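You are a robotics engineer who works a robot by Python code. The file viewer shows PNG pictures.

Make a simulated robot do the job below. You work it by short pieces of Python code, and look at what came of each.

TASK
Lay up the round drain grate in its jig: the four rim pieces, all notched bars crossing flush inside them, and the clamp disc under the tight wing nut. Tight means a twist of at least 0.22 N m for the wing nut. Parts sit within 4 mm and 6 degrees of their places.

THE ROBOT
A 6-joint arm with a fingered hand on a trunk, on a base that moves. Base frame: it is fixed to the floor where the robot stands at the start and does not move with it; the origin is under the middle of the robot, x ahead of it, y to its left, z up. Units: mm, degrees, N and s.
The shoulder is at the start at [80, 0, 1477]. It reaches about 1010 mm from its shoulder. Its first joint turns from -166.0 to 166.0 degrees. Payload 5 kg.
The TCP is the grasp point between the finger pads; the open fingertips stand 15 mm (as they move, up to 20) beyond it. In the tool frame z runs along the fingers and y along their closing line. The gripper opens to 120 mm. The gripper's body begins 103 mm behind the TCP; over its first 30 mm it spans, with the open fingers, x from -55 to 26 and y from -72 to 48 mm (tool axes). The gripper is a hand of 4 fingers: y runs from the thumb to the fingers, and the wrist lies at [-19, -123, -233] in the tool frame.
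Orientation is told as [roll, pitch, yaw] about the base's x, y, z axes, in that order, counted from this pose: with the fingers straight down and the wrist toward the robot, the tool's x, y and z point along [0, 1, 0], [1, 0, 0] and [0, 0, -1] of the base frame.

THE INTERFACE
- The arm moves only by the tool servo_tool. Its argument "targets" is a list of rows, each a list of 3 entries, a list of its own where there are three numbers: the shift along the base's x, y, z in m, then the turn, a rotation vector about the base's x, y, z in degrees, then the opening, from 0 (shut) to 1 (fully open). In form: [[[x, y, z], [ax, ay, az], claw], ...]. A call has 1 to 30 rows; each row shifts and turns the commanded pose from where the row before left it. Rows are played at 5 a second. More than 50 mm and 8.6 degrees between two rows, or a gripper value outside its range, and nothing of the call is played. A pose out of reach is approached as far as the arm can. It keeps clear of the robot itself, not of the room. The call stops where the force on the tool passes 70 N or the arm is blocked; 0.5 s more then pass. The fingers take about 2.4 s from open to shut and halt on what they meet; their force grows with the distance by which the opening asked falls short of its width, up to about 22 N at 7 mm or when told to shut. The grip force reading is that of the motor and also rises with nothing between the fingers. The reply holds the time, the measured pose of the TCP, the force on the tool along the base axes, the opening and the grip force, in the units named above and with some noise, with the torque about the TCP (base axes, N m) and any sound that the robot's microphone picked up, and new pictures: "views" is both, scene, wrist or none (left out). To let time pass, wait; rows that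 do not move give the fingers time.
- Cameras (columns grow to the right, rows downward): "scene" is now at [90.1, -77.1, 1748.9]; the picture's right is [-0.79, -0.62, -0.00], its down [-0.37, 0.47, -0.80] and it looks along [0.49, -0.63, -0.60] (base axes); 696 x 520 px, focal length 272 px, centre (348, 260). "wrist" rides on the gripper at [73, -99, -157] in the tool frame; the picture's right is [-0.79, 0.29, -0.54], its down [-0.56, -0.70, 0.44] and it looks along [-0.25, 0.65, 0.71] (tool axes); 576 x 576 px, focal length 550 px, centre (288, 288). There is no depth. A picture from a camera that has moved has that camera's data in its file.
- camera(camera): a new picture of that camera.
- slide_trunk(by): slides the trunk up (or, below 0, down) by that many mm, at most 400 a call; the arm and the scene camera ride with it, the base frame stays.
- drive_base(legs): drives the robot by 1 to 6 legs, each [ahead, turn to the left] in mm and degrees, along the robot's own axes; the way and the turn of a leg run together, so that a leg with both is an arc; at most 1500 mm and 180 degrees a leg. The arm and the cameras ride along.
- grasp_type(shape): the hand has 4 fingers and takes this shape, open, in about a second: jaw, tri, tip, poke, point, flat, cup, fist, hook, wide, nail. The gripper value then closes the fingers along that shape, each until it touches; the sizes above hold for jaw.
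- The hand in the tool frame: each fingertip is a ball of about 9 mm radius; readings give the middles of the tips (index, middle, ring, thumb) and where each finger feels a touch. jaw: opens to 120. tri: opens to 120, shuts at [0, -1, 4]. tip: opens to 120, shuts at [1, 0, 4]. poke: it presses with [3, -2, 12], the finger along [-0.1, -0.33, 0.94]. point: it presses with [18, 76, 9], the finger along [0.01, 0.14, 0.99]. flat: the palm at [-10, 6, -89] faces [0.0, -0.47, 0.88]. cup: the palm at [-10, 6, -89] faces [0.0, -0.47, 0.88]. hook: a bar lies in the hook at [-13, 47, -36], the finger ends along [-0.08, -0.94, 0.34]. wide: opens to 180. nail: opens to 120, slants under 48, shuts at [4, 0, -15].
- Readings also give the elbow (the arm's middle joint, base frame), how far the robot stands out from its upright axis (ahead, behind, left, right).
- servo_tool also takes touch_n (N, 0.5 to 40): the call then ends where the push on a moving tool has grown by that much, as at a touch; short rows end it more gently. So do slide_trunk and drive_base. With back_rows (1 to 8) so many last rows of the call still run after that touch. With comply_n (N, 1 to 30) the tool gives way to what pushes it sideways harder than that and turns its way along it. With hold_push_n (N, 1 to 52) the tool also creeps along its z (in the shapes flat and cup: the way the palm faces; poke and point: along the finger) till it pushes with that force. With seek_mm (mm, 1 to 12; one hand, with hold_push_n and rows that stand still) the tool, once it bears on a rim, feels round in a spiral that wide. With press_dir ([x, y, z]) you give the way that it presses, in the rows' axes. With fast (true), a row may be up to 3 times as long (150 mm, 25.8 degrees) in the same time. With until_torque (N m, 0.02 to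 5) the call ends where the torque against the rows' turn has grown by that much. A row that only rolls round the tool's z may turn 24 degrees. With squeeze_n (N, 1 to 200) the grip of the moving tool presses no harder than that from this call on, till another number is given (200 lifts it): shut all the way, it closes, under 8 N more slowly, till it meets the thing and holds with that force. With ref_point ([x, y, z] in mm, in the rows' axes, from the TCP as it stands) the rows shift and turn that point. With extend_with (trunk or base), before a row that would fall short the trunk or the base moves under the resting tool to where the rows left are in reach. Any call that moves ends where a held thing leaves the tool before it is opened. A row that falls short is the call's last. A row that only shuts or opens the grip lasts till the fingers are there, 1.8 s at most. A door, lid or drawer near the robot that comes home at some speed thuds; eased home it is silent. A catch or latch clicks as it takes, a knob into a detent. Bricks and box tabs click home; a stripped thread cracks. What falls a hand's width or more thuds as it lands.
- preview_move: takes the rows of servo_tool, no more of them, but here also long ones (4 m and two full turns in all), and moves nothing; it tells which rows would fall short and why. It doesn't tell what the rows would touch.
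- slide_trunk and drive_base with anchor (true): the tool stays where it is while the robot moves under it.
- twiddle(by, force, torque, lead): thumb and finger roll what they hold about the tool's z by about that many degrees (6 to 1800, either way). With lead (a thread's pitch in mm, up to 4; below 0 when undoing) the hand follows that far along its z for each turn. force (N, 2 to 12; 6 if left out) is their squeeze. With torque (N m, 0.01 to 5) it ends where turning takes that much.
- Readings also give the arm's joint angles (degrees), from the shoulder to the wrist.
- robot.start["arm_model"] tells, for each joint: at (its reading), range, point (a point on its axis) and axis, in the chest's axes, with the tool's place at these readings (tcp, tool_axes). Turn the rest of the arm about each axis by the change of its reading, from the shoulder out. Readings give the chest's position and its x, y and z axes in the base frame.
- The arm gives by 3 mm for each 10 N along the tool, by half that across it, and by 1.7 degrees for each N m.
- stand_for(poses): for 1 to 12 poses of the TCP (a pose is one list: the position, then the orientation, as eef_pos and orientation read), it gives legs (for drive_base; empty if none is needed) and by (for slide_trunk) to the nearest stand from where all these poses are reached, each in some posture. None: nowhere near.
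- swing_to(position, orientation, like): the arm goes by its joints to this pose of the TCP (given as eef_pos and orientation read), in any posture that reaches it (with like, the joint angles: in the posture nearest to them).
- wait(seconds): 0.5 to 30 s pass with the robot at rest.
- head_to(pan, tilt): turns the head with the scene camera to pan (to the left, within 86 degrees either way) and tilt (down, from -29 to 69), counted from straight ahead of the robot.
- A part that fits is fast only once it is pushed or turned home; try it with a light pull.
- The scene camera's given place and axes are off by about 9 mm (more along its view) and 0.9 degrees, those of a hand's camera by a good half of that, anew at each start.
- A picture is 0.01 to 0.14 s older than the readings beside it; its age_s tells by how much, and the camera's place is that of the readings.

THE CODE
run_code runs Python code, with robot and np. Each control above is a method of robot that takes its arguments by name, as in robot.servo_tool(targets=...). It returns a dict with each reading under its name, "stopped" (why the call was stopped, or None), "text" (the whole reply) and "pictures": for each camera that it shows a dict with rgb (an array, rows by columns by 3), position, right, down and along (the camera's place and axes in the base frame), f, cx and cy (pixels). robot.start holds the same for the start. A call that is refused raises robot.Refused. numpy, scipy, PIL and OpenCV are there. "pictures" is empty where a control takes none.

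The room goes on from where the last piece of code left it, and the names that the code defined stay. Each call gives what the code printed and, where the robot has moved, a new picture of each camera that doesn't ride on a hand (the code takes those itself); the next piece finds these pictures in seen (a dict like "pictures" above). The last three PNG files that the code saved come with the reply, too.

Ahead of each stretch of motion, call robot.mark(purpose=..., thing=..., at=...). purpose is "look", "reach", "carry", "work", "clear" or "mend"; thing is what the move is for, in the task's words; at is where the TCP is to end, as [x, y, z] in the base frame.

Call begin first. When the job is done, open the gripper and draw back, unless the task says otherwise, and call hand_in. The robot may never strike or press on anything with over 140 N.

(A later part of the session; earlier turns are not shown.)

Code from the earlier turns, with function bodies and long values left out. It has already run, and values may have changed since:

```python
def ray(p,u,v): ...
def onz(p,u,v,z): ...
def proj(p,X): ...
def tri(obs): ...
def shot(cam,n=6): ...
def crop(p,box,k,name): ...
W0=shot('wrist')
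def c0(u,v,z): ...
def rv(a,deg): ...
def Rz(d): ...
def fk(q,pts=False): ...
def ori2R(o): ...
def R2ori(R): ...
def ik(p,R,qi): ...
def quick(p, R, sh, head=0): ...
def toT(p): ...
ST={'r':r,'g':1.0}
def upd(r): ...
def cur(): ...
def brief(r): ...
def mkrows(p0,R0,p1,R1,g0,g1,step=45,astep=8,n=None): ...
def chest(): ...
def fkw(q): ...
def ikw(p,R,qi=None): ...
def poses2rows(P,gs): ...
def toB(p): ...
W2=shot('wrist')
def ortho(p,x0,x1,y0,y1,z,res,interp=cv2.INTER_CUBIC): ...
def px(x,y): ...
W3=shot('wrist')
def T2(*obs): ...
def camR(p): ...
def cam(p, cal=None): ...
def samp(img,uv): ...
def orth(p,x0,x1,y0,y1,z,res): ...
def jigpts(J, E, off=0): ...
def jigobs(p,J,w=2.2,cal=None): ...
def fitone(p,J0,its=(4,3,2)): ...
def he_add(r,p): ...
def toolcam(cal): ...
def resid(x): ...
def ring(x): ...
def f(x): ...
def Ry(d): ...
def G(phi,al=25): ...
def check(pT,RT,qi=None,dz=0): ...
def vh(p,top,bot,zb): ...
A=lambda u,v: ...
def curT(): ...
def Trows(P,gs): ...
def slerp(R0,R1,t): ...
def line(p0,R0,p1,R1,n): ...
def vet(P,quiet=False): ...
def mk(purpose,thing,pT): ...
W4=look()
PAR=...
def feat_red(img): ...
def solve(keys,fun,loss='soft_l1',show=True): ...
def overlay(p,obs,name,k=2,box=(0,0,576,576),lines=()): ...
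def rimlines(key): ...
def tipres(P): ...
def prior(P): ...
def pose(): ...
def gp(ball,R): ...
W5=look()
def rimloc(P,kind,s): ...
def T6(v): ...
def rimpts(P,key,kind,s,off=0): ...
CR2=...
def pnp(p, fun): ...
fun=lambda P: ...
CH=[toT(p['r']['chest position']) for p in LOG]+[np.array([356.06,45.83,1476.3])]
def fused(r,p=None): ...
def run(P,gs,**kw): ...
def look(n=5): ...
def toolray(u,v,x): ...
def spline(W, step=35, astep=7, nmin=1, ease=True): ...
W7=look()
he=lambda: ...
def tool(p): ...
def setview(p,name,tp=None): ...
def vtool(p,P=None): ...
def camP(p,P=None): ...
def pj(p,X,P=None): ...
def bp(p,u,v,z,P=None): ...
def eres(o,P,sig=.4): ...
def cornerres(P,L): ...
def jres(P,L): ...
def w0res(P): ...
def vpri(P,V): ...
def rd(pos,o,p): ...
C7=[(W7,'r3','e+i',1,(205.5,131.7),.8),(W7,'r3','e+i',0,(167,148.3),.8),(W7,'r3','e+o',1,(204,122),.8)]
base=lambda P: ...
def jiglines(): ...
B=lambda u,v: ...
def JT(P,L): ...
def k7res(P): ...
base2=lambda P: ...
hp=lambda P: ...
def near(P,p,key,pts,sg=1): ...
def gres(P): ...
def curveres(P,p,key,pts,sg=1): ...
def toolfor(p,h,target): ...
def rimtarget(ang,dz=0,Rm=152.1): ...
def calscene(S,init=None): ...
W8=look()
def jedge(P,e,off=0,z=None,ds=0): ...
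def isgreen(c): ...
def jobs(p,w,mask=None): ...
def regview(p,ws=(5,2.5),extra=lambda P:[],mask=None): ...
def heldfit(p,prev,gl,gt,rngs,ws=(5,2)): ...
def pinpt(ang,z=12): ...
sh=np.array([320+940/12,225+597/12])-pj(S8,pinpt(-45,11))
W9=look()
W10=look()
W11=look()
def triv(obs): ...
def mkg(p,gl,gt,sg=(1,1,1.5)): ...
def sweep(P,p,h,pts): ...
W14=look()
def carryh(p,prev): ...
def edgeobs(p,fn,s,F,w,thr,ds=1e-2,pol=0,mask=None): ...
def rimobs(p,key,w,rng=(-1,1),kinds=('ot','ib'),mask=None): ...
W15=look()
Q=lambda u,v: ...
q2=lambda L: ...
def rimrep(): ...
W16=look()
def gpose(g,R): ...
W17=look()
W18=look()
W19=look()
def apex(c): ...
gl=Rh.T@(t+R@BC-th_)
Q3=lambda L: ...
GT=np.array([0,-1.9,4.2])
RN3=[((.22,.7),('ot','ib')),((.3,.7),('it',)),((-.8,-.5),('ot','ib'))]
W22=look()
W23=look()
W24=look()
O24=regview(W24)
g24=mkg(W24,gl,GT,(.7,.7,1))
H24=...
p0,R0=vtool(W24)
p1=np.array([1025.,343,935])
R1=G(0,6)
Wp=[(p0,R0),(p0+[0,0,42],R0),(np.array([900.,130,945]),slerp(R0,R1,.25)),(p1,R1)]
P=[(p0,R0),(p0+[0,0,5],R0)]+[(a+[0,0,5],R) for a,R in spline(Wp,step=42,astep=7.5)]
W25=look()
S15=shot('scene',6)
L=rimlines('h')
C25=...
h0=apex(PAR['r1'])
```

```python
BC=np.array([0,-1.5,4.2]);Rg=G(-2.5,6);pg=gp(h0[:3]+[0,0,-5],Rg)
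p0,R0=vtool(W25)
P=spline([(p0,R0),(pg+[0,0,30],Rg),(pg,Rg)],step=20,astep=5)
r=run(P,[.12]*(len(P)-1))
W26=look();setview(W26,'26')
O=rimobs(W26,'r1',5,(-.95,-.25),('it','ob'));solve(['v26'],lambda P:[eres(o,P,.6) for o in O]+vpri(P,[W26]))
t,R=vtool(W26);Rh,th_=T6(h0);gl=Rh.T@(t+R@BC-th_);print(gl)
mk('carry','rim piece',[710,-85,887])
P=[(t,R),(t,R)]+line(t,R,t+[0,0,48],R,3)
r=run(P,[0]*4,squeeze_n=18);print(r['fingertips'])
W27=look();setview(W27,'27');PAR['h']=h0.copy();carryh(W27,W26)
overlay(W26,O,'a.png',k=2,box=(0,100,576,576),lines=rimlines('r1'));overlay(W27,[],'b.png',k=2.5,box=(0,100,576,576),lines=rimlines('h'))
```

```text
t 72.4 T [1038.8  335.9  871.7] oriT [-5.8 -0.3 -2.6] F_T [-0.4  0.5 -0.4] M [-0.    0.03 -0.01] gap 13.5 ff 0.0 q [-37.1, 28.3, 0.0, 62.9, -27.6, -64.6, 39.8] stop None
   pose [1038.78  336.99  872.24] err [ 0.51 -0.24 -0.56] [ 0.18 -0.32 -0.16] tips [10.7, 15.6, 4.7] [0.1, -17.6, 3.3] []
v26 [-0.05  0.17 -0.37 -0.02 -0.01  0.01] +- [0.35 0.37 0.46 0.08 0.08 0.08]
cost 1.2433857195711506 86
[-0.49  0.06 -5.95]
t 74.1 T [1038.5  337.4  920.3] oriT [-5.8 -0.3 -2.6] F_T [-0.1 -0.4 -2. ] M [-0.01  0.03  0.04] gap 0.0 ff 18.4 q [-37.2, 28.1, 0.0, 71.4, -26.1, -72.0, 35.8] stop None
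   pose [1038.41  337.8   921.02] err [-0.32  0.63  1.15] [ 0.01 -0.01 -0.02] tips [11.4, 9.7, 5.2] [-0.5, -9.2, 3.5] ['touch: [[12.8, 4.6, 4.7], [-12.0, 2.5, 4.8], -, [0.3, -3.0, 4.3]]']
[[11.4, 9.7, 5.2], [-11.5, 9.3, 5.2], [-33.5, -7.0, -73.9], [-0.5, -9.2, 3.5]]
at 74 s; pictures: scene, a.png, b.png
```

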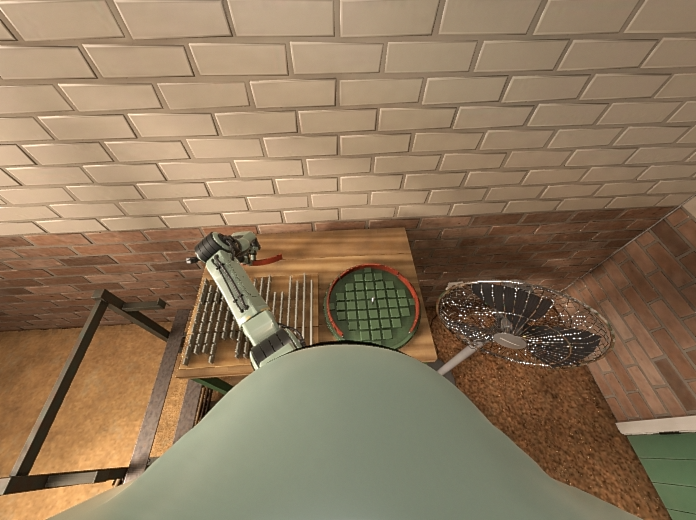

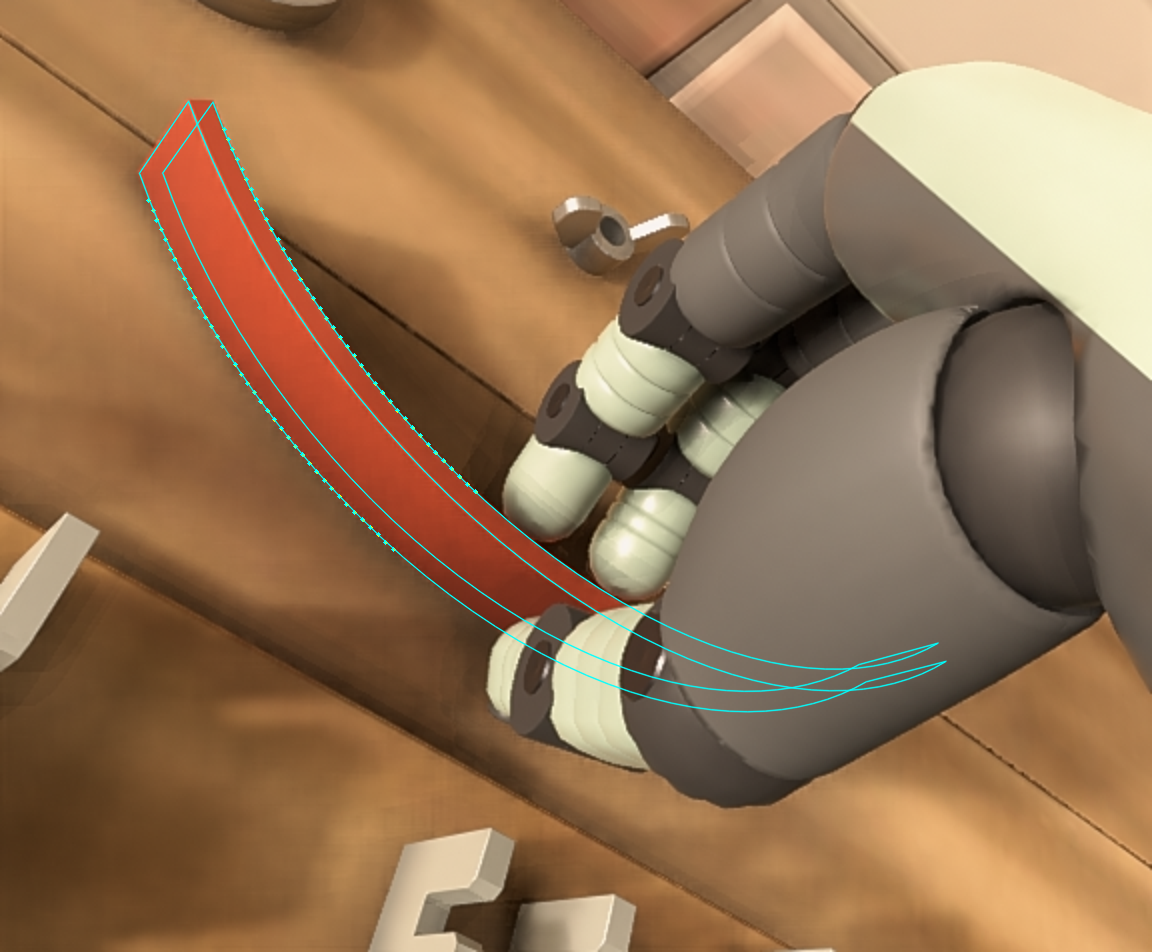

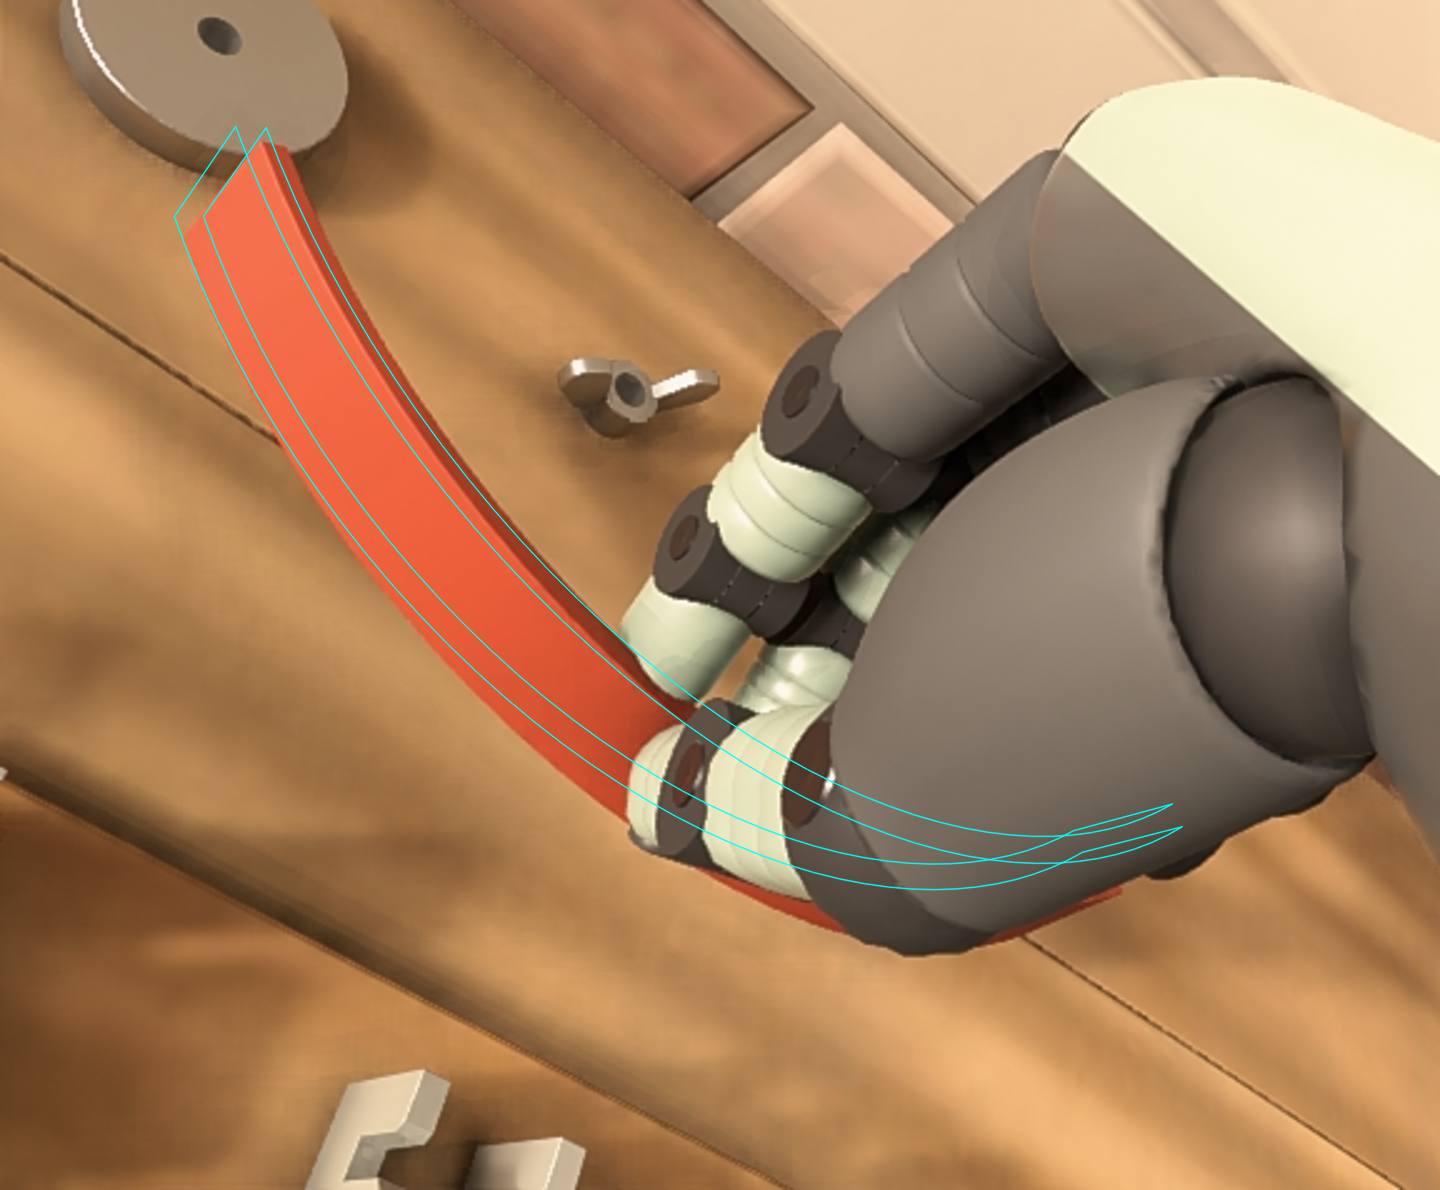

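```python
Qc=lambda u,v:(u/2.5,100+v/2.5)
Qq=lambda L:[tuple(2*np.array(Qc(*a))) for a in L]
GT=np.array([0,0.3,4.2]);gl[0]=0
C27=[(W27,'h','e-i',1,Qc(286,147),.8),(W27,'h','e-o',1,Qc(262,142),.8),(W27,'h','e-o',0,Qc(184,235),.8),(W27,'h','e+o',0,Qc(1122,891),1.5)]
g27=mkg(W27,gl,GT,(.7,.7,1))
solve(['h'],lambda P:g27(P)+cornerres(P,C27)+curveres(P,W27,'h',{'ob':Qq([(280,447),(450,670),(620,815),(800,920),(1020,936)]),'it':Qq([(370,320),(520,530)])},.7),show=False)
RN4=[((-.95,-.3),('it','ob'))]
for w in(2.5,1.5):
    H27=sum([rimobs(W27,'h',w,a,k) for a,k in RN4],[]);solve(['h'],lambda P:[eres(o,P,.6) for o in H27]+g27(P)+cornerres(P,C27),show=w==1.5)
print(g27(PAR),np.round(cornerres(PAR,C27),1).tolist());overlay(W27,H27,'a.png',k=2,box=(0,100,576,576),lines=rimlines('h'))
p0,R0=vtool(W27);p1,R1=toolfor(W27,PAR['h'],rimtarget(180,30));print(p1,R2ori(R1))
Wp=[(p0,R0),(np.array([990,315,930.]),slerp(R0,R1,.5)),(np.array([820,200,930.]),R1),(np.array([720,20,926.]),R1),(p1+[0,10,6],R1),(p1,R1)]
P=spline(Wp,step=40,astep=7);print(len(P));m=vet(P)
SW=sweep(P,W27,PAR['h'],rimpts(PAR,'h','ob',np.linspace(-1,1,15)));print(np.round(SW[:,:,2].min(1)),np.round(np.linalg.norm(SW[:,:,:2]-PAR['J'][:2],axis=2).min(1)))
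print(robot.preview_move(targets=Trows(P,[0]*(len(P)-1)))['text'])
```

```text
h [1034.25  335.46  923.5    -1.64   -7.23 -181.89] +- [0.82 1.02 1.08 0.87 1.22 1.22]
cost 31.704934169558342 91
[array([-7.45, -2.74, -0.16])] [[0.2, -0.5], [-2.0, 0.0], [-0.9, 1.5], [-16.6, 4.1]]
[714.11 -82.31 915.24] [-7.37 -7.58 -1.07]
17
vet: joint margin 12 fan 124 ikerr 0.0
[891. 896. 904. 904. 905. 906. 907. 907. 907. 906. 906. 905. 904. 903. 901. 899. 893.] [376. 360. 331. 298. 267. 237. 209. 185. 155. 127. 104.  92.  95. 108. 121. 142. 154.]
would fall short: row 9, 10, 11, 12, 13, 14, 15, 16 (row 9: the arm would meet the robot's body; short by 24.0 mm and 0.0 degrees; no clear posture reaches the last pose from here; it does with the base 100.0 mm ahead and 0.0 to the left; it does with the tool turned by [25.0, 16.0, -4.0] degrees about the base axes; with extend_with the robot looks for a place from which the rows are in reach)
fingertips at the last pose, as now bent (base frame): [[355.0, -636.0, 910.0], [336.0, -647.0, 913.0], [312.0, -632.0, 990.0], [335.0, -626.0, 911.0]]
at 74 s; pictures: scene, a.png
```

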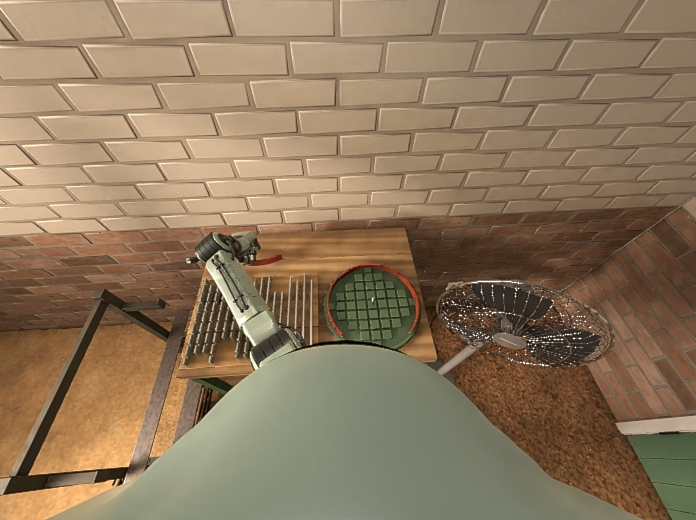

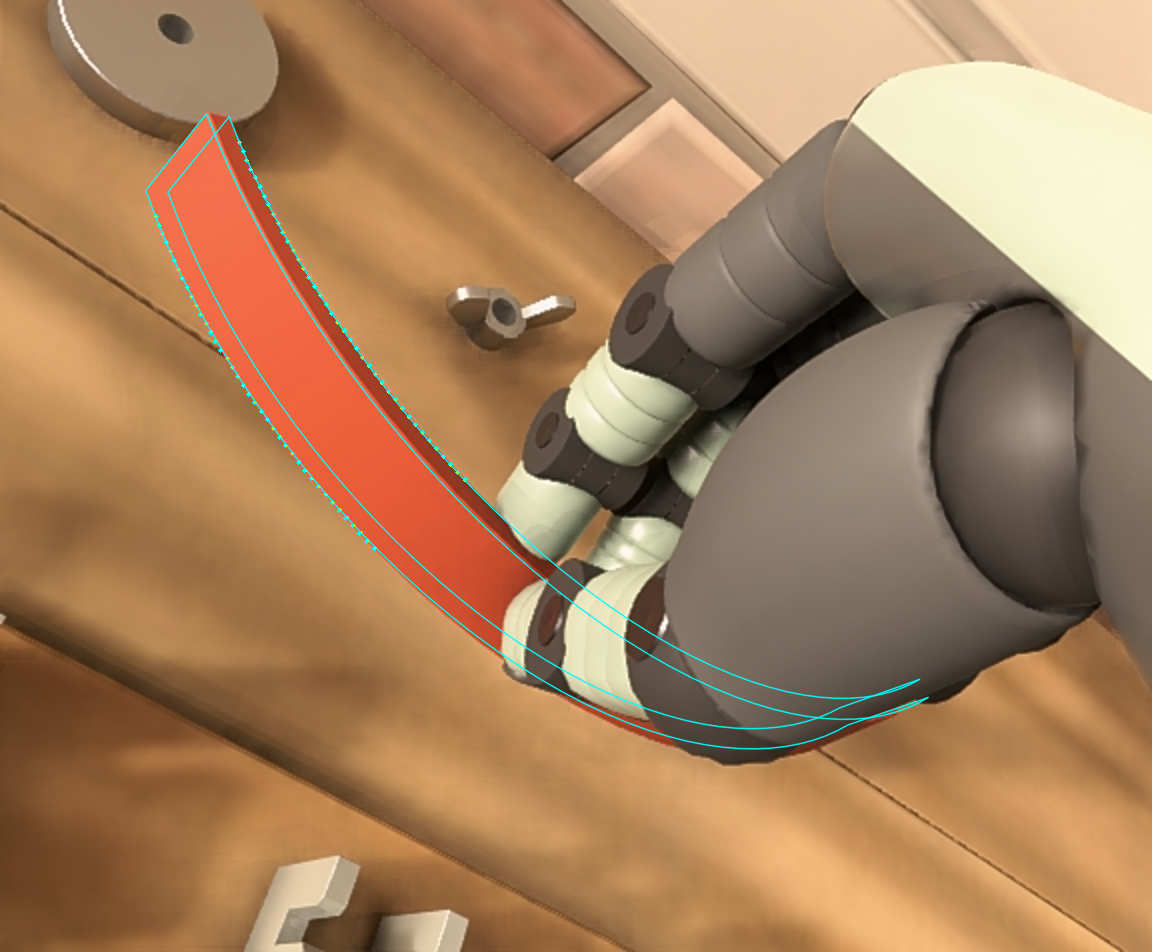

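```python
C27[3]=(W27,'h','e+o',1,Qc(1122,891),3)
C27=C27[:3]
PAR['h']=np.array([1038,337,923,0,-6,180.])
cv27={'ob':Qq([(280,447),(450,670),(620,815),(800,920),(1020,936),(1100,903)]),'it':Qq([(370,320),(520,530)])}
solve(['h'],lambda P:g27(P)+cornerres(P,C27)+curveres(P,W27,'h',cv27,.7),show=False)
for w in(2.5,1.5):
    H27=sum([rimobs(W27,'h',w,a,k) for a,k in RN4],[]);solve(['h'],lambda P:[eres(o,P,.6) for o in H27]+g27(P)+cornerres(P,C27)+curveres(P,W27,'h',{'ob':cv27['ob'][3:]},.8),show=w==1.5)
print(g27(PAR),np.round(cornerres(PAR,C27),1).tolist());overlay(W27,H27,'a.png',k=2,box=(0,100,576,576),lines=rimlines('h'))
def reach(p,R):
    p0,R0=ST['pose'];t=robot.preview_move(targets=Trows([(p0,R0),(p,R)],[0]))['text'];return t.split('\n')[0][:90]
for x,y,z in[(900,-85,915),(870,-85,915),(850,-85,915),(830,-85,915),(810,-85,915),(790,-85,915),(850,100,930),(820,100,930)]:
    p=np.array([x,y,z],float);R=G(0,6);print(x,y,np.round(check(p,R,[10,-10,0,110,0,-60,-10])[0]),np.round(check(p,R,[10,-10,0,110,0,-60,-10])[4]),reach(p,R))
```

```text
h [1038.35  338.37  918.15   -0.9   -12.13  174.57] +- [0.86 0.47 1.1  0.27 0.72 0.44]
cost 6.916900400477209 92
[array([-1.04,  1.34,  4.78])] [[0.5, 0.1], [-0.6, -0.5], [-0.2, 1.4]]
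900 -85 [ 15.  -2.   0. 112.   7. -73. -21.] [ 463.   29. 1069.] every row is in reach
870 -85 [ 17.  -6.   0. 116.   8. -74. -23.] [ 436.   38. 1068.] every row is in reach
850 -85 [ 18.  -8.   0. 118.   9. -74. -24.] [ 419.   45. 1069.] every row is in reach
830 -85 [ 19. -11.   0. 121.  10. -74. -25.] [ 402.   53. 1070.] every row is in reach
810 -85 [ 21. -14.   0. 123.  11. -74. -27.] [ 386.   62. 1072.] every row is in reach
790 -85 [ 23. -16.   0. 125.  12. -73. -29.] [ 370.   73. 1075.] every row is in reach
850 100 [-17. -10.   0. 122. -13. -77.  10.] [ 407.   30. 1069.] every row is in reach
820 100 [-19. -14.   0. 126. -14. -77.  11.] [ 378.   22. 1073.] every row is in reach
at 74 s; pictures: scene, a.png
```

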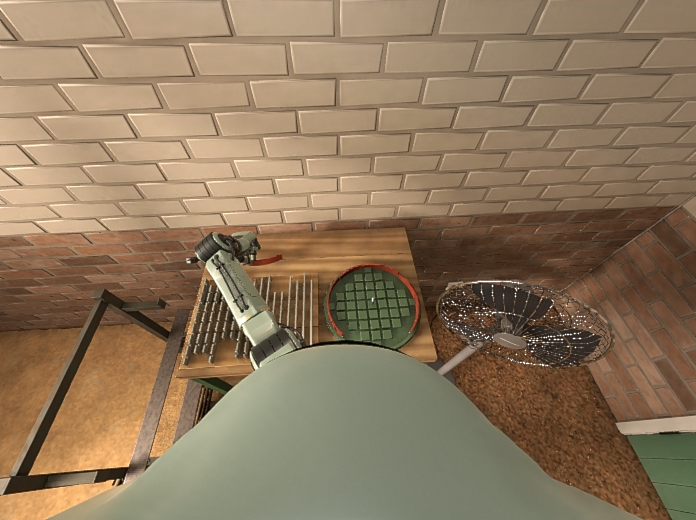

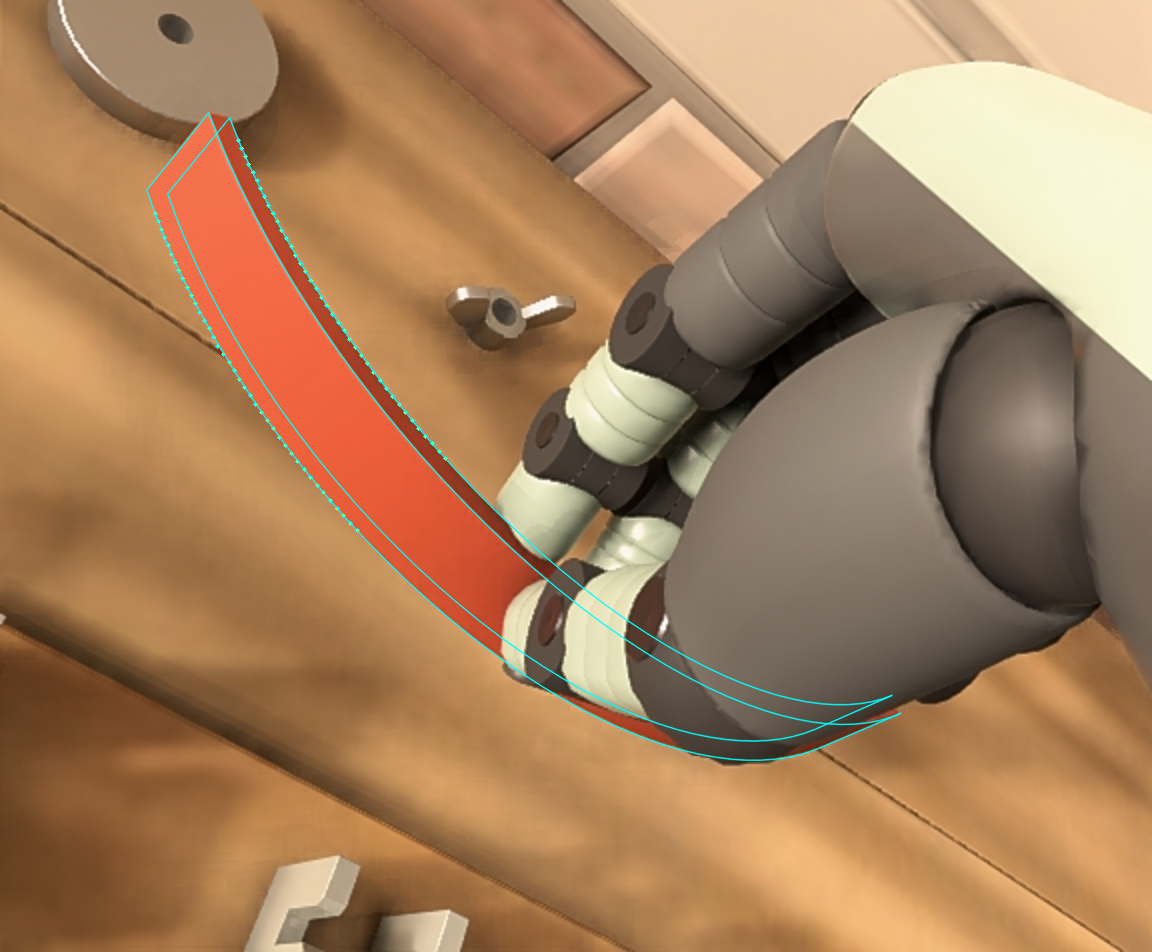

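```python
p1,R1=toolfor(W27,PAR['h'],rimtarget(180,30));print(p1,R2ori(R1))
cx,cy=PAR['J'][:2]
def ev(p,R,dx,dz=0):
    q,e,mar,cl,el=check(np.array(p,float)+[dx,0,0],R,[0,20,0,90,0.2*R2ori(R)[2],-70,-R2ori(R)[2]*.8],dz)
    return 'q2 %d q4 %d q6 %d%s'%(q[1],q[3],q[5],' FAIL' if e>.1 else '')
for dx in(110,135):
    print(dx,'front',ev(p1,R1,dx),'| now',ev(*vtool(W27),dx))
    for al in(5,):
        for n,(x,y,z,ph) in dict(bL=(850,497,880,90),bR=(850,120,925,90),jL=(cx,cy+126,925,90),jL0=(cx,cy+18,950,90),jR0=(cx,cy-18,950,-90),jR1=(cx,cy-54,925,-90),jR=(cx,cy-126,925,-90),jN=(cx-126,cy,925,0),jNlow=(cx-126,cy,885,0),jF=(cx+126,cy,885,0)).items(): print('  ',al,n,ev((x,y,z),G(ph,al),dx))
for al in(0,5,10,15): print(al,[round(check(np.array([cx+o,cy-126,z]),G(-93,al),[13,22,0,73,-44,-102,58])[3]) for o in(0,10,20) for z in(885,925)],round(check(np.array([cx,cy-90,925]),G(-93,al),[13,22,0,73,-44,-102,58])[3]))
```

```text
[709.23 -85.2  920.1 ] [ -7.32 -12.4    2.53]
110 front q2 -19 q4 122 q6 -58 | now q2 48 q4 33 q6 -54
   5 bL q2 38 q4 45 q6 -62
   5 bR q2 21 q4 83 q6 -100
   5 jL q2 24 q4 77 q6 -103
   5 jL0 q2 30 q4 72 q6 -110
   5 jR0 q2 23 q4 83 q6 -106
   5 jR1 q2 23 q4 79 q6 -100
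   5 jR q2 25 q4 76 q6 -95
   5 jN q2 -8 q4 120 q6 -75
   5 jNlow q2 -9 q4 114 q6 -69
   5 jF q2 25 q4 70 q6 -58
135 front q2 -15 q4 120 q6 -58 | now q2 59 q4 11 q6 -43 FAIL
   5 bL q2 44 q4 34 q6 -58
   5 bR q2 24 q4 77 q6 -98
   5 jL q2 28 q4 71 q6 -101
   5 jL0 q2 34 q4 65 q6 -107
   5 jR0 q2 27 q4 77 q6 -104
   5 jR1 q2 27 q4 73 q6 -99
   5 jR q2 29 q4 70 q6 -93
   5 jN q2 -5 q4 116 q6 -75
   5 jNlow q2 -6 q4 111 q6 -68
   5 jF q2 29 q4 63 q6 -55
0 [9, 8, 15, 14, 23, 22] 42
5 [13, 11, 20, 18, 27, 25] 43
10 [19, 15, 25, 22, 32, 28] 45
15 [23, 19, 29, 25, 35, 31] 47
at 74 s; pictures: none, as the robot has not moved
```

```python
p0,R0=vtool(W27);p2=p0+[0,0,12]
P=spline([(p0,R0),(p2,R1)],step=10,astep=4)
r=run(P,[0]*(len(P)-1))
W28=look();setview(W28,'28');carryh(W28,W27);print(PAR['h'])
H28=sum([rimobs(W28,'h',8,a,k) for a,k in RN4],[]);print([np.round(np.mean(((pj(W28,o['fn'](PAR,o['s']))-o['uv'])*o['n']).sum(1)),2) for o in H28])
overlay(W28,[],'a.png',k=2,box=(0,100,576,576),lines=rimlines('h'))
print(triv([(W25,(80+500/6,490+92/6)),(W26,(492/2,100+828/2)),(W27,Qc(425,1070))]))
```

```text
t 75.5 T [1038.1  335.9  934.2] oriT [ -7.3 -12.1   2.5] F_T [ 0.4  1.1 -2.1] M [-0.    0.03  0.03] gap 0.0 ff 18.5 q [-39.2, 21.4, 0.0, 79.0, -33.5, -63.0, 36.0] stop None
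   pose [1038.4   336.81  933.68] err [-0.02 -0.99  0.67] [-0.02  0.29  0.01] tips [11.4, 9.7, 5.2] [-0.5, -9.2, 3.5] ['touch: [[11.6, 3.9, 4.1], [-12.1, 3.1, 5.2], -, [1.2, -3.0, 4.7]]']
[1038.87  337.32  930.84    0.02   -0.29  179.61]
[np.float64(-0.18), np.float64(-0.47)]
(array([987.49, 346.77, 880.66]), array([ 0.5, -1.3, -0.4, -0.1,  0.2,  1.3]))
at 76 s; pictures: scene, a.png
```

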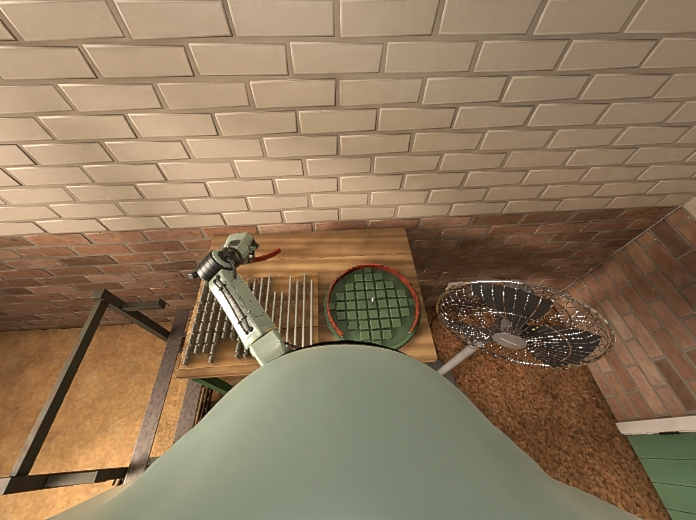

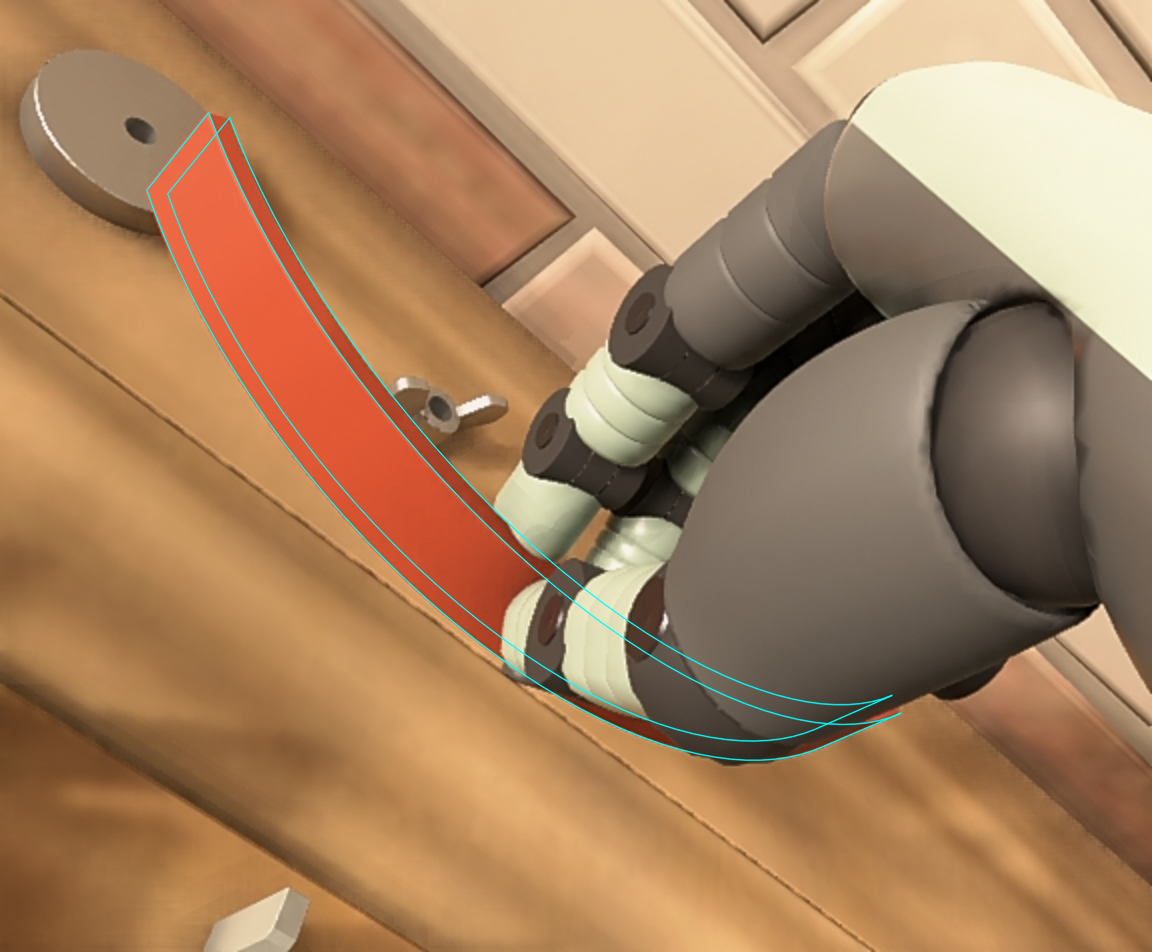

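```python
mk('carry','rim piece',[709,-85,890])
r=upd(robot.drive_base(legs=[[-135,0]]));brief(r);print(toT(r['chest position']),r['robot x, y, heading'],r['text'].split('\n')[-2:])
CHold=CH;CH=[toT(r['chest position'])]
W29=look();setview(W29,'29');ST['pose']=W29['tp'];carryh(W29,W28);print(PAR['h'])
H29=sum([rimobs(W29,'h',8,a,k) for a,k in RN4],[]);print([np.round(np.mean(((pj(W29,o['fn'](PAR,o['s']))-o['uv'])*o['n']).sum(1)),2) for o in H29])
overlay(W29,[],'a.png',k=2,lines=rimlines('h'))
```

```text
t 77.3 T [899.8 349.7 933.9] oriT [ -7.3 -12.1   2.6] F_T [-0.2  0.1 -2.5] M [ 0.    0.02 -0.03] gap 0.0 ff 17.7 q [-39.2, 21.3, 0.0, 79.0, -33.6, -62.9, 36.1] stop None
[ 221.05   55.75 1477.3 ] [172.1, -152.7, -59.3] ['head pan, tilt: [0.0, 55.1]', 'stops so far: 1']
[900.58 350.49 930.8    0.04  -0.18 179.68]
[np.float64(0.01), np.float64(-1.04)]
at 77 s; pictures: scene, a.png
```

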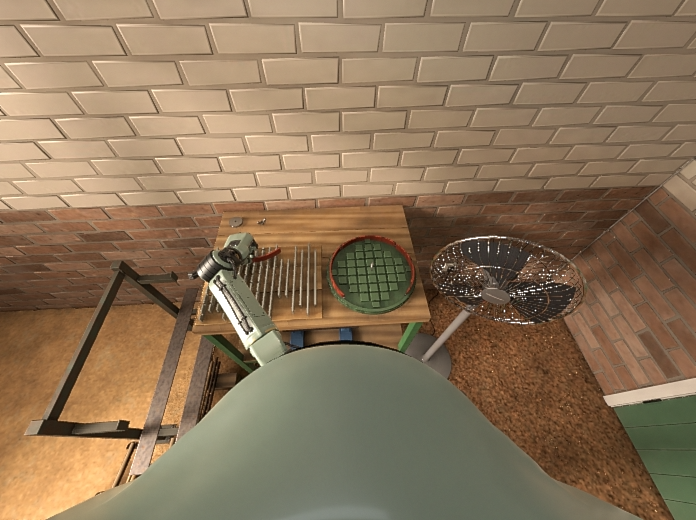

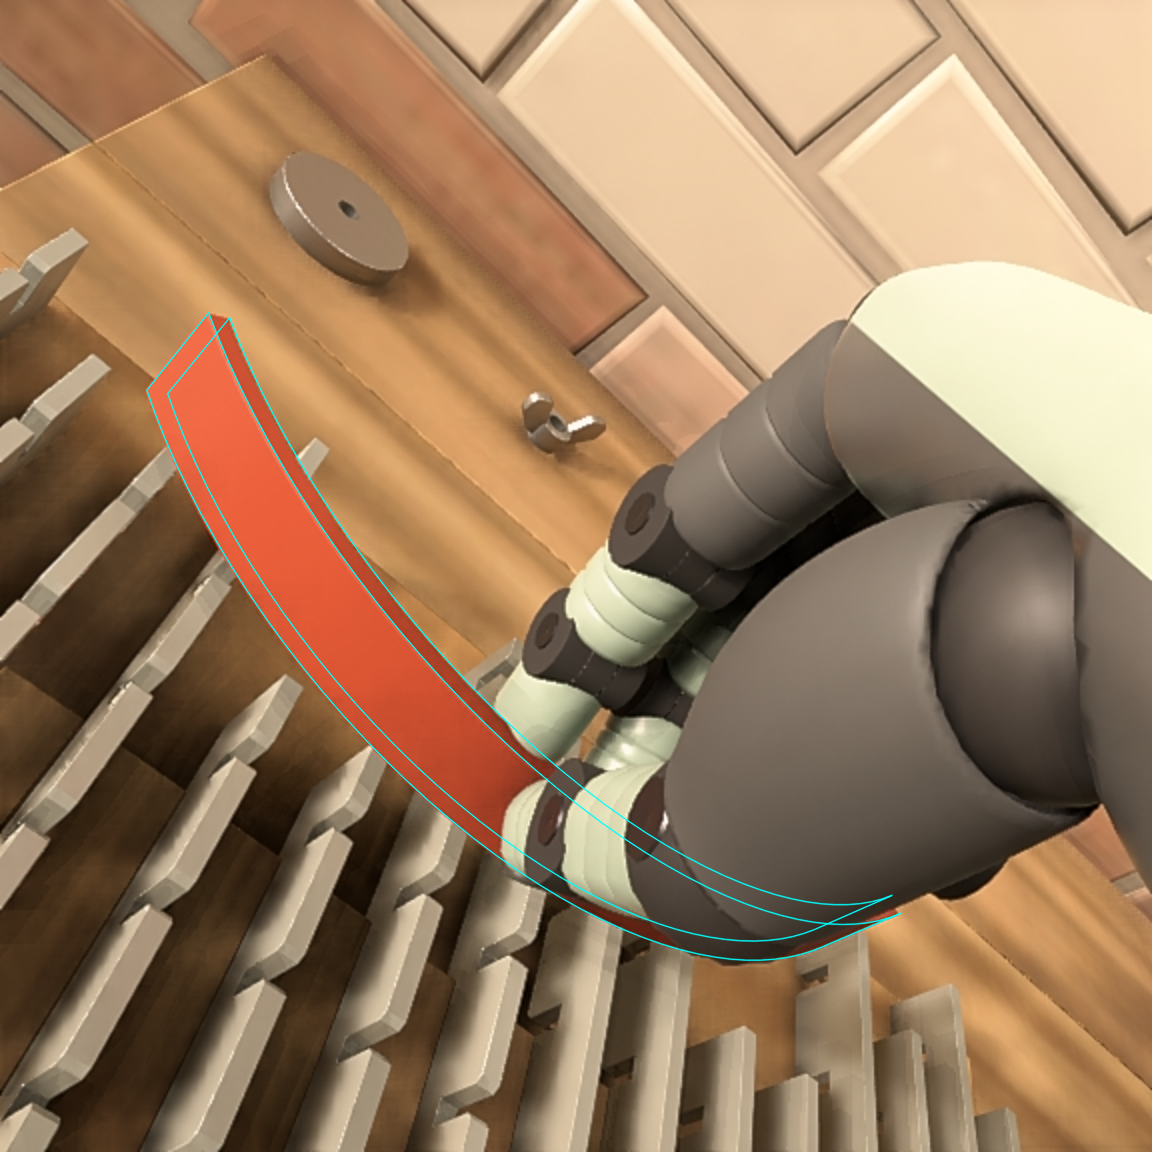

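```python
p0,R0=vtool(W29);p1,R1=toolfor(W29,PAR['h'],rimtarget(180,16));print(p1,R2ori(R1))
Wp=[(p0,R0),(np.array([790,170,934.]),R1),(np.array([718,-30,930.]),R1),(p1+[0,0,20],R1),(p1,R1)]
P=spline(Wp,step=38,astep=7);print(len(P));m=vet(P)
SW=sweep(P,W29,PAR['h'],rimpts(PAR,'h','ob',np.linspace(-1,1,15)));print(np.round(SW[:,:,2].min(1)),np.round(np.linalg.norm(SW[:,:,:2]-PAR['J'][:2],axis=2).min(1)),np.round([p for p,R in P[-4:]]))
t=robot.preview_move(targets=Trows(P+[(p1-[0,0,18],R1)],[0]*(len(P))))['text'];print(t)
```

```text
[709.23 -85.2  906.1 ] [ -7.32 -12.4    2.53]
16
vet: joint margin 25 fan 124 ikerr 0.0
[906. 906. 906. 906. 907. 907. 907. 906. 906. 905. 904. 904. 903. 901. 895. 879.] [339. 323. 289. 256. 224. 193. 164. 136. 109.  89.  81.  88. 107. 131. 154. 154.] [[722. -19. 930.]
 [714. -54. 928.]
 [709. -85. 922.]
 [709. -85. 906.]]
would fall short: row 13, 16 (row 13: the arm would meet the robot's body; short by 36.0 mm and 0.0 degrees; another posture of the arm reaches the last pose; with extend_with the robot looks for a place from which the rows are in reach)
fingertips at the last pose, as now bent (base frame): [[352.0, -634.0, 883.0], [334.0, -646.0, 886.0], [306.0, -627.0, 966.0], [332.0, -625.0, 883.0]]
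at 77 s; pictures: scene
```

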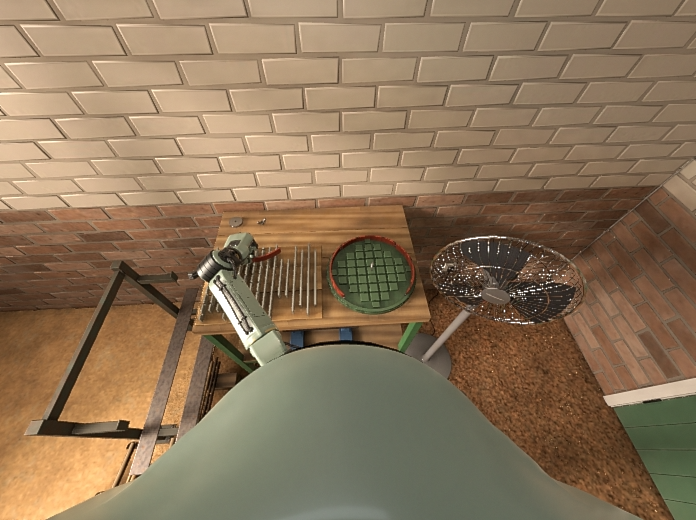

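```python
def rimtargetB(ang,dz,pitch):
    T=rimtarget(ang,dz);b=rimloc(PAR,'ib',[0])[0]+[2.3,0,0];R,t=T6(T);B_=t+R@b
    T[4]=pitch;R,_=T6(T);T[:3]=B_-R@b;return T
p1,R1=toolfor(W29,PAR['h'],rimtargetB(180,18,-4));print(p1,R2ori(R1))
Wp=[(p0,R0),(np.array([800,170,934.]),R1),(np.array([735,-30,930.]),R1),(p1+[2,0,20],R1),(p1,R1)]
P=spline(Wp,step=38,astep=7);m=vet(P)
SW=sweep(P,W29,PAR['h'],rimpts(PAR,'h','ob',np.linspace(-1,1,15)));print(np.round(SW[:,:,2].min(1)),np.round(np.linalg.norm(SW[:,:,:2]-PAR['J'][:2],axis=2).min(1)))
t=robot.preview_move(targets=Trows(P+[(p1-[3,0,21],R1)],[0]*(len(P))))['text'];print(t)
if t.startswith('every'):
    r=run(P,[0]*(len(P)-1))
    W30=look();setview(W30,'30');O30=regview(W30);carryh(W30,W29);print(PAR['h']);rimrep()
    overlay(W30,O30,'a.png',k=2,lines=rimlines('h'))
```

```text
[711.14 -85.22 908.07] [-7.12 -8.4   2.5 ]
vet: joint margin 26 fan 123 ikerr 0.0
[906. 906. 906. 905. 905. 904. 904. 903. 903. 902. 901. 901. 900. 899. 894. 878.] [339. 323. 288. 254. 221. 189. 161. 130. 101.  79.  69.  76.  96. 125. 153. 154.]
every row is in reach
fingertips at the last pose, as now bent (base frame): [[352.0, -633.0, 882.0], [334.0, -645.0, 884.0], [309.0, -631.0, 966.0], [332.0, -624.0, 882.0]]
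t 80.7 T [712.9 -85.2 908.1] oriT [-7.2 -8.5  2.7] F_T [ 0.8 -0.1 -3.3] M [ 0.02  0.05 -0.05] gap 0.0 ff 18.0 q [23.7, -12.8, 0.0, 117.5, 18.1, -62.2, -34.6] stop None
   pose [712.11 -84.91 907.69] err [ 0.97  0.31 -0.38] [-0.07 -0.08  0.23] tips [10.8, 9.0, 5.1] [-0.7, -9.9, 4.0] ['touch: [[12.3, 3.1, 3.5], [-12.0, 2.3, 5.1], -, [1.2, -3.7, 5.4]]']
reg [ 0.14  0.45 -0.64 -0.01  0.08 -0.03] [(174, 0.11, 0.54), (170, -0.23, 1.21)]
[712.54 -83.94 904.18   0.08  -4.   179.8 ]
ib R [149.69 149.2  148.69 148.25 147.94] ang [ 136.03  157.83  179.72 -158.33 -136.33] z [876.62 878.83 879.65 878.97 876.9 ]
ob R [154.33 153.83 153.32 152.88 152.57] ang [ 136.04  157.84  179.73 -158.31 -136.31] z [876.85 879.13 879.97 879.28 877.13]
at 81 s; pictures: scene, a.png
```

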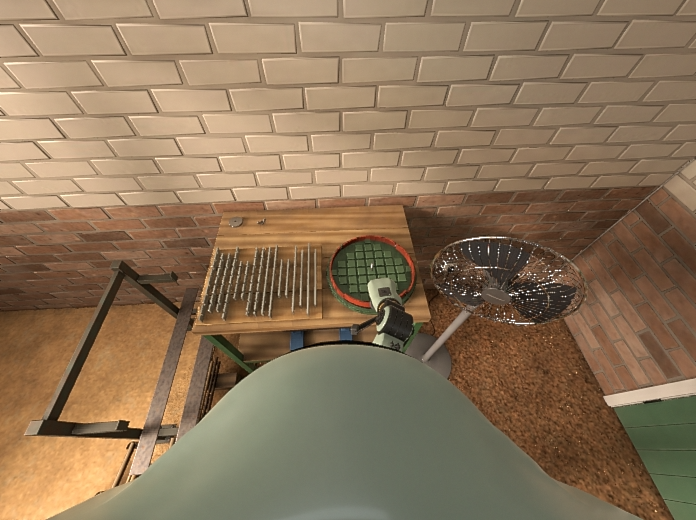

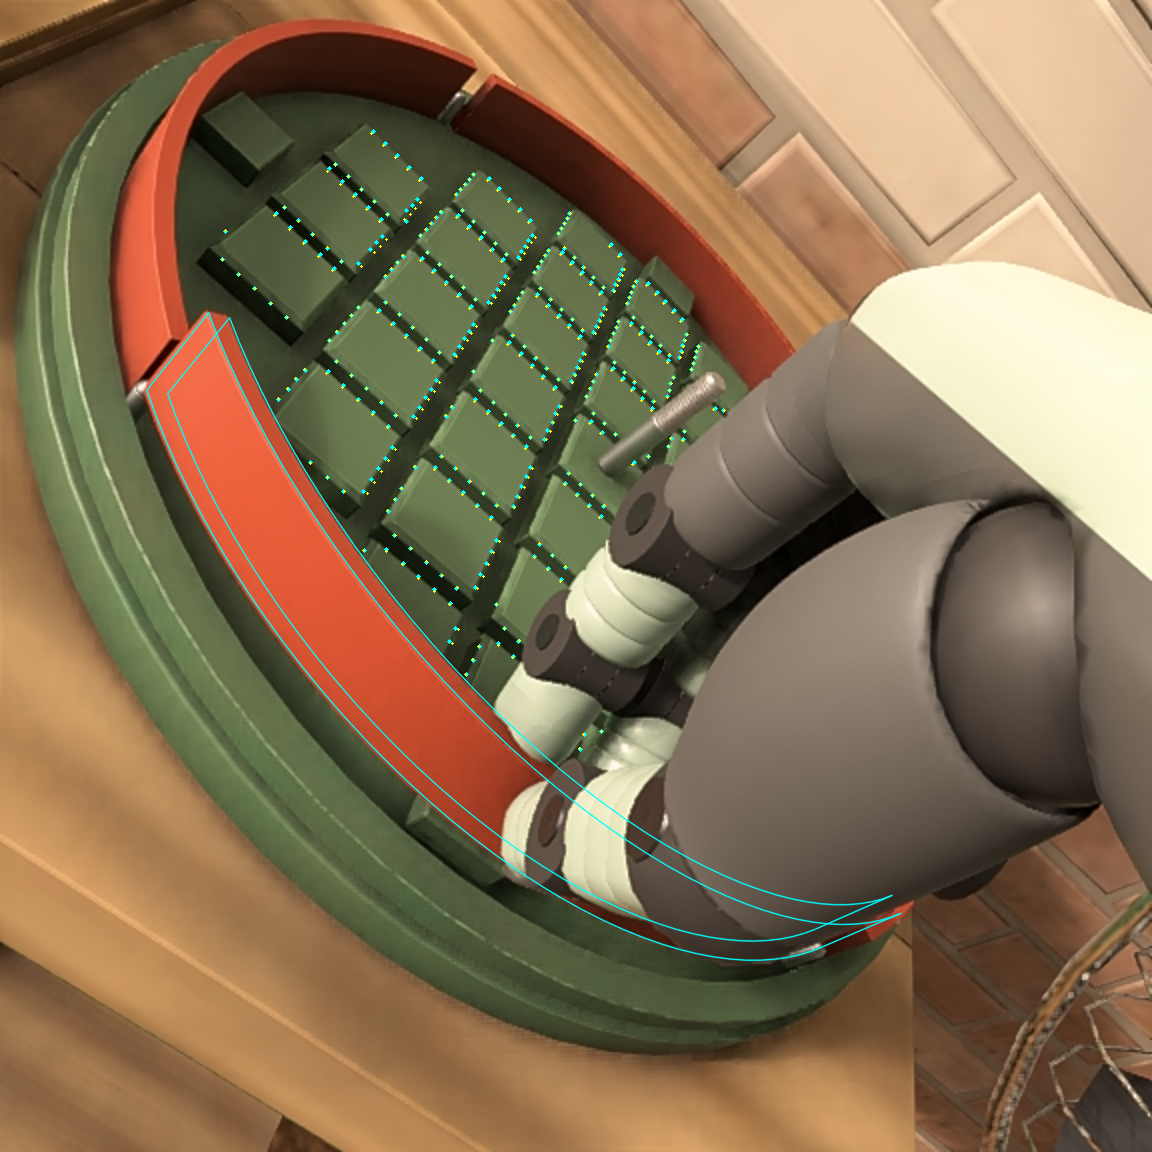

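```python
JV=[W2,W3,W7,W8,W9,W10,W11,W14,W15,W16,W17,W18,W22,W23,W24,W30]
for p in JV: p['jo']=jobs(p,2.5)
for p in (W8,W9,W10,W15,W16,W17,W18,W23,W24):
    for o in p['jo']:o['neff']=8
VW=list({id(p):p for p in [W0,W4,W5]+JV}.values())
RO=rimobs(W3,'r3',2,(-.6,.95))+rimobs(W3,'r4',2,(-.6,.95))+rimobs(W4,'r3',2.5,(-.1,.95))+rimobs(W4,'r4',2.5,(-.9,.8))+rimobs(W5,'r3',2.5,(.3,.95))
KK=['cal','J','rim','zt','r3','r4','ball','blk','sb','pin']+[p['key'] for p in VW]
def gfun(P):
    return cornerres(P,CR2+C7)+tipres(P)+w0res(P)+prior(P)+[eres(o,P,.5) for o in RO]+vpri(P,VW)+k7res(P)+[eres(o,P) for p in JV for o in p['jo']]+[(P['J'][5:]-14.3)/.1]
import time;t0=time.time();old={k:v.copy() for k,v in PAR.items()}
r=solve(KK,gfun,show=False);print(time.time()-t0,r.cost)
for k in KK: print(k,PAR[k])
```

```text
12.309389591217041 181.1608971888622
cal [ -0.4    0.78 -14.52  -0.17   0.31   0.61]
J [861.25 -85.74 871.43  -0.38  36.    14.3   14.3   14.3   14.3 ]
rim [149.79 154.49  24.84  43.73]
zt [848.86]
r3 [1017.23 -147.02   -0.47]
r4 [ 949.55 -122.6    -0.63]
ball [8.77]
blk [14.78  1.59  7.72  1.61]
sb [129.92 148.35  11.52  -0.44]
pin [152.32  11.43]
v0 [ 0.11  0.1   0.39  0.06 -0.06  0.01]
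v4 [ 1.8  -0.13  0.21  0.02 -0.02 -0.01]
v5 [-0.38 -0.3  -0.4  -0.    0.    0.01]
v2 [ 0.04 -0.47 -0.03 -0.01 -0.01 -0.07]
v3 [-0.05 -0.71 -0.44 -0.01  0.01  0.06]
v7 [ 0.01  0.05  0.67  0.02 -0.01  0.06]
v8 [-0.23  0.41 -0.12  0.01 -0.   -0.02]
v9 [ 0.29  0.3   0.31 -0.    0.   -0.  ]
v10 [-0.24  0.41 -0.12  0.   -0.    0.01]
v11 [-0.14  0.07  0.16  0.01  0.   -0.01]
v14 [ 0.21  0.31 -0.33 -0.01  0.01  0.01]
v15 [ 0.14  0.05 -0.56 -0.   -0.   -0.02]
v16 [ 0.22  0.04  0.04  0.    0.03 -0.03]
v17 [-0.82 -0.29  0.11  0.01 -0.04  0.02]
v18 [-0.27 -0.2   0.15  0.02 -0.01 -0.02]
v22 [ 0.04  0.47  0.21 -0.02 -0.    0.02]
v23 [ 0.24 -0.4  -0.04 -0.    0.01 -0.  ]
v24 [-0.18 -0.06  0.05  0.    0.    0.  ]
v30 [ 0.06  0.13 -0.31 -0.02  0.03 -0.07]
at 81 s; pictures: none, as the robot has not moved
```

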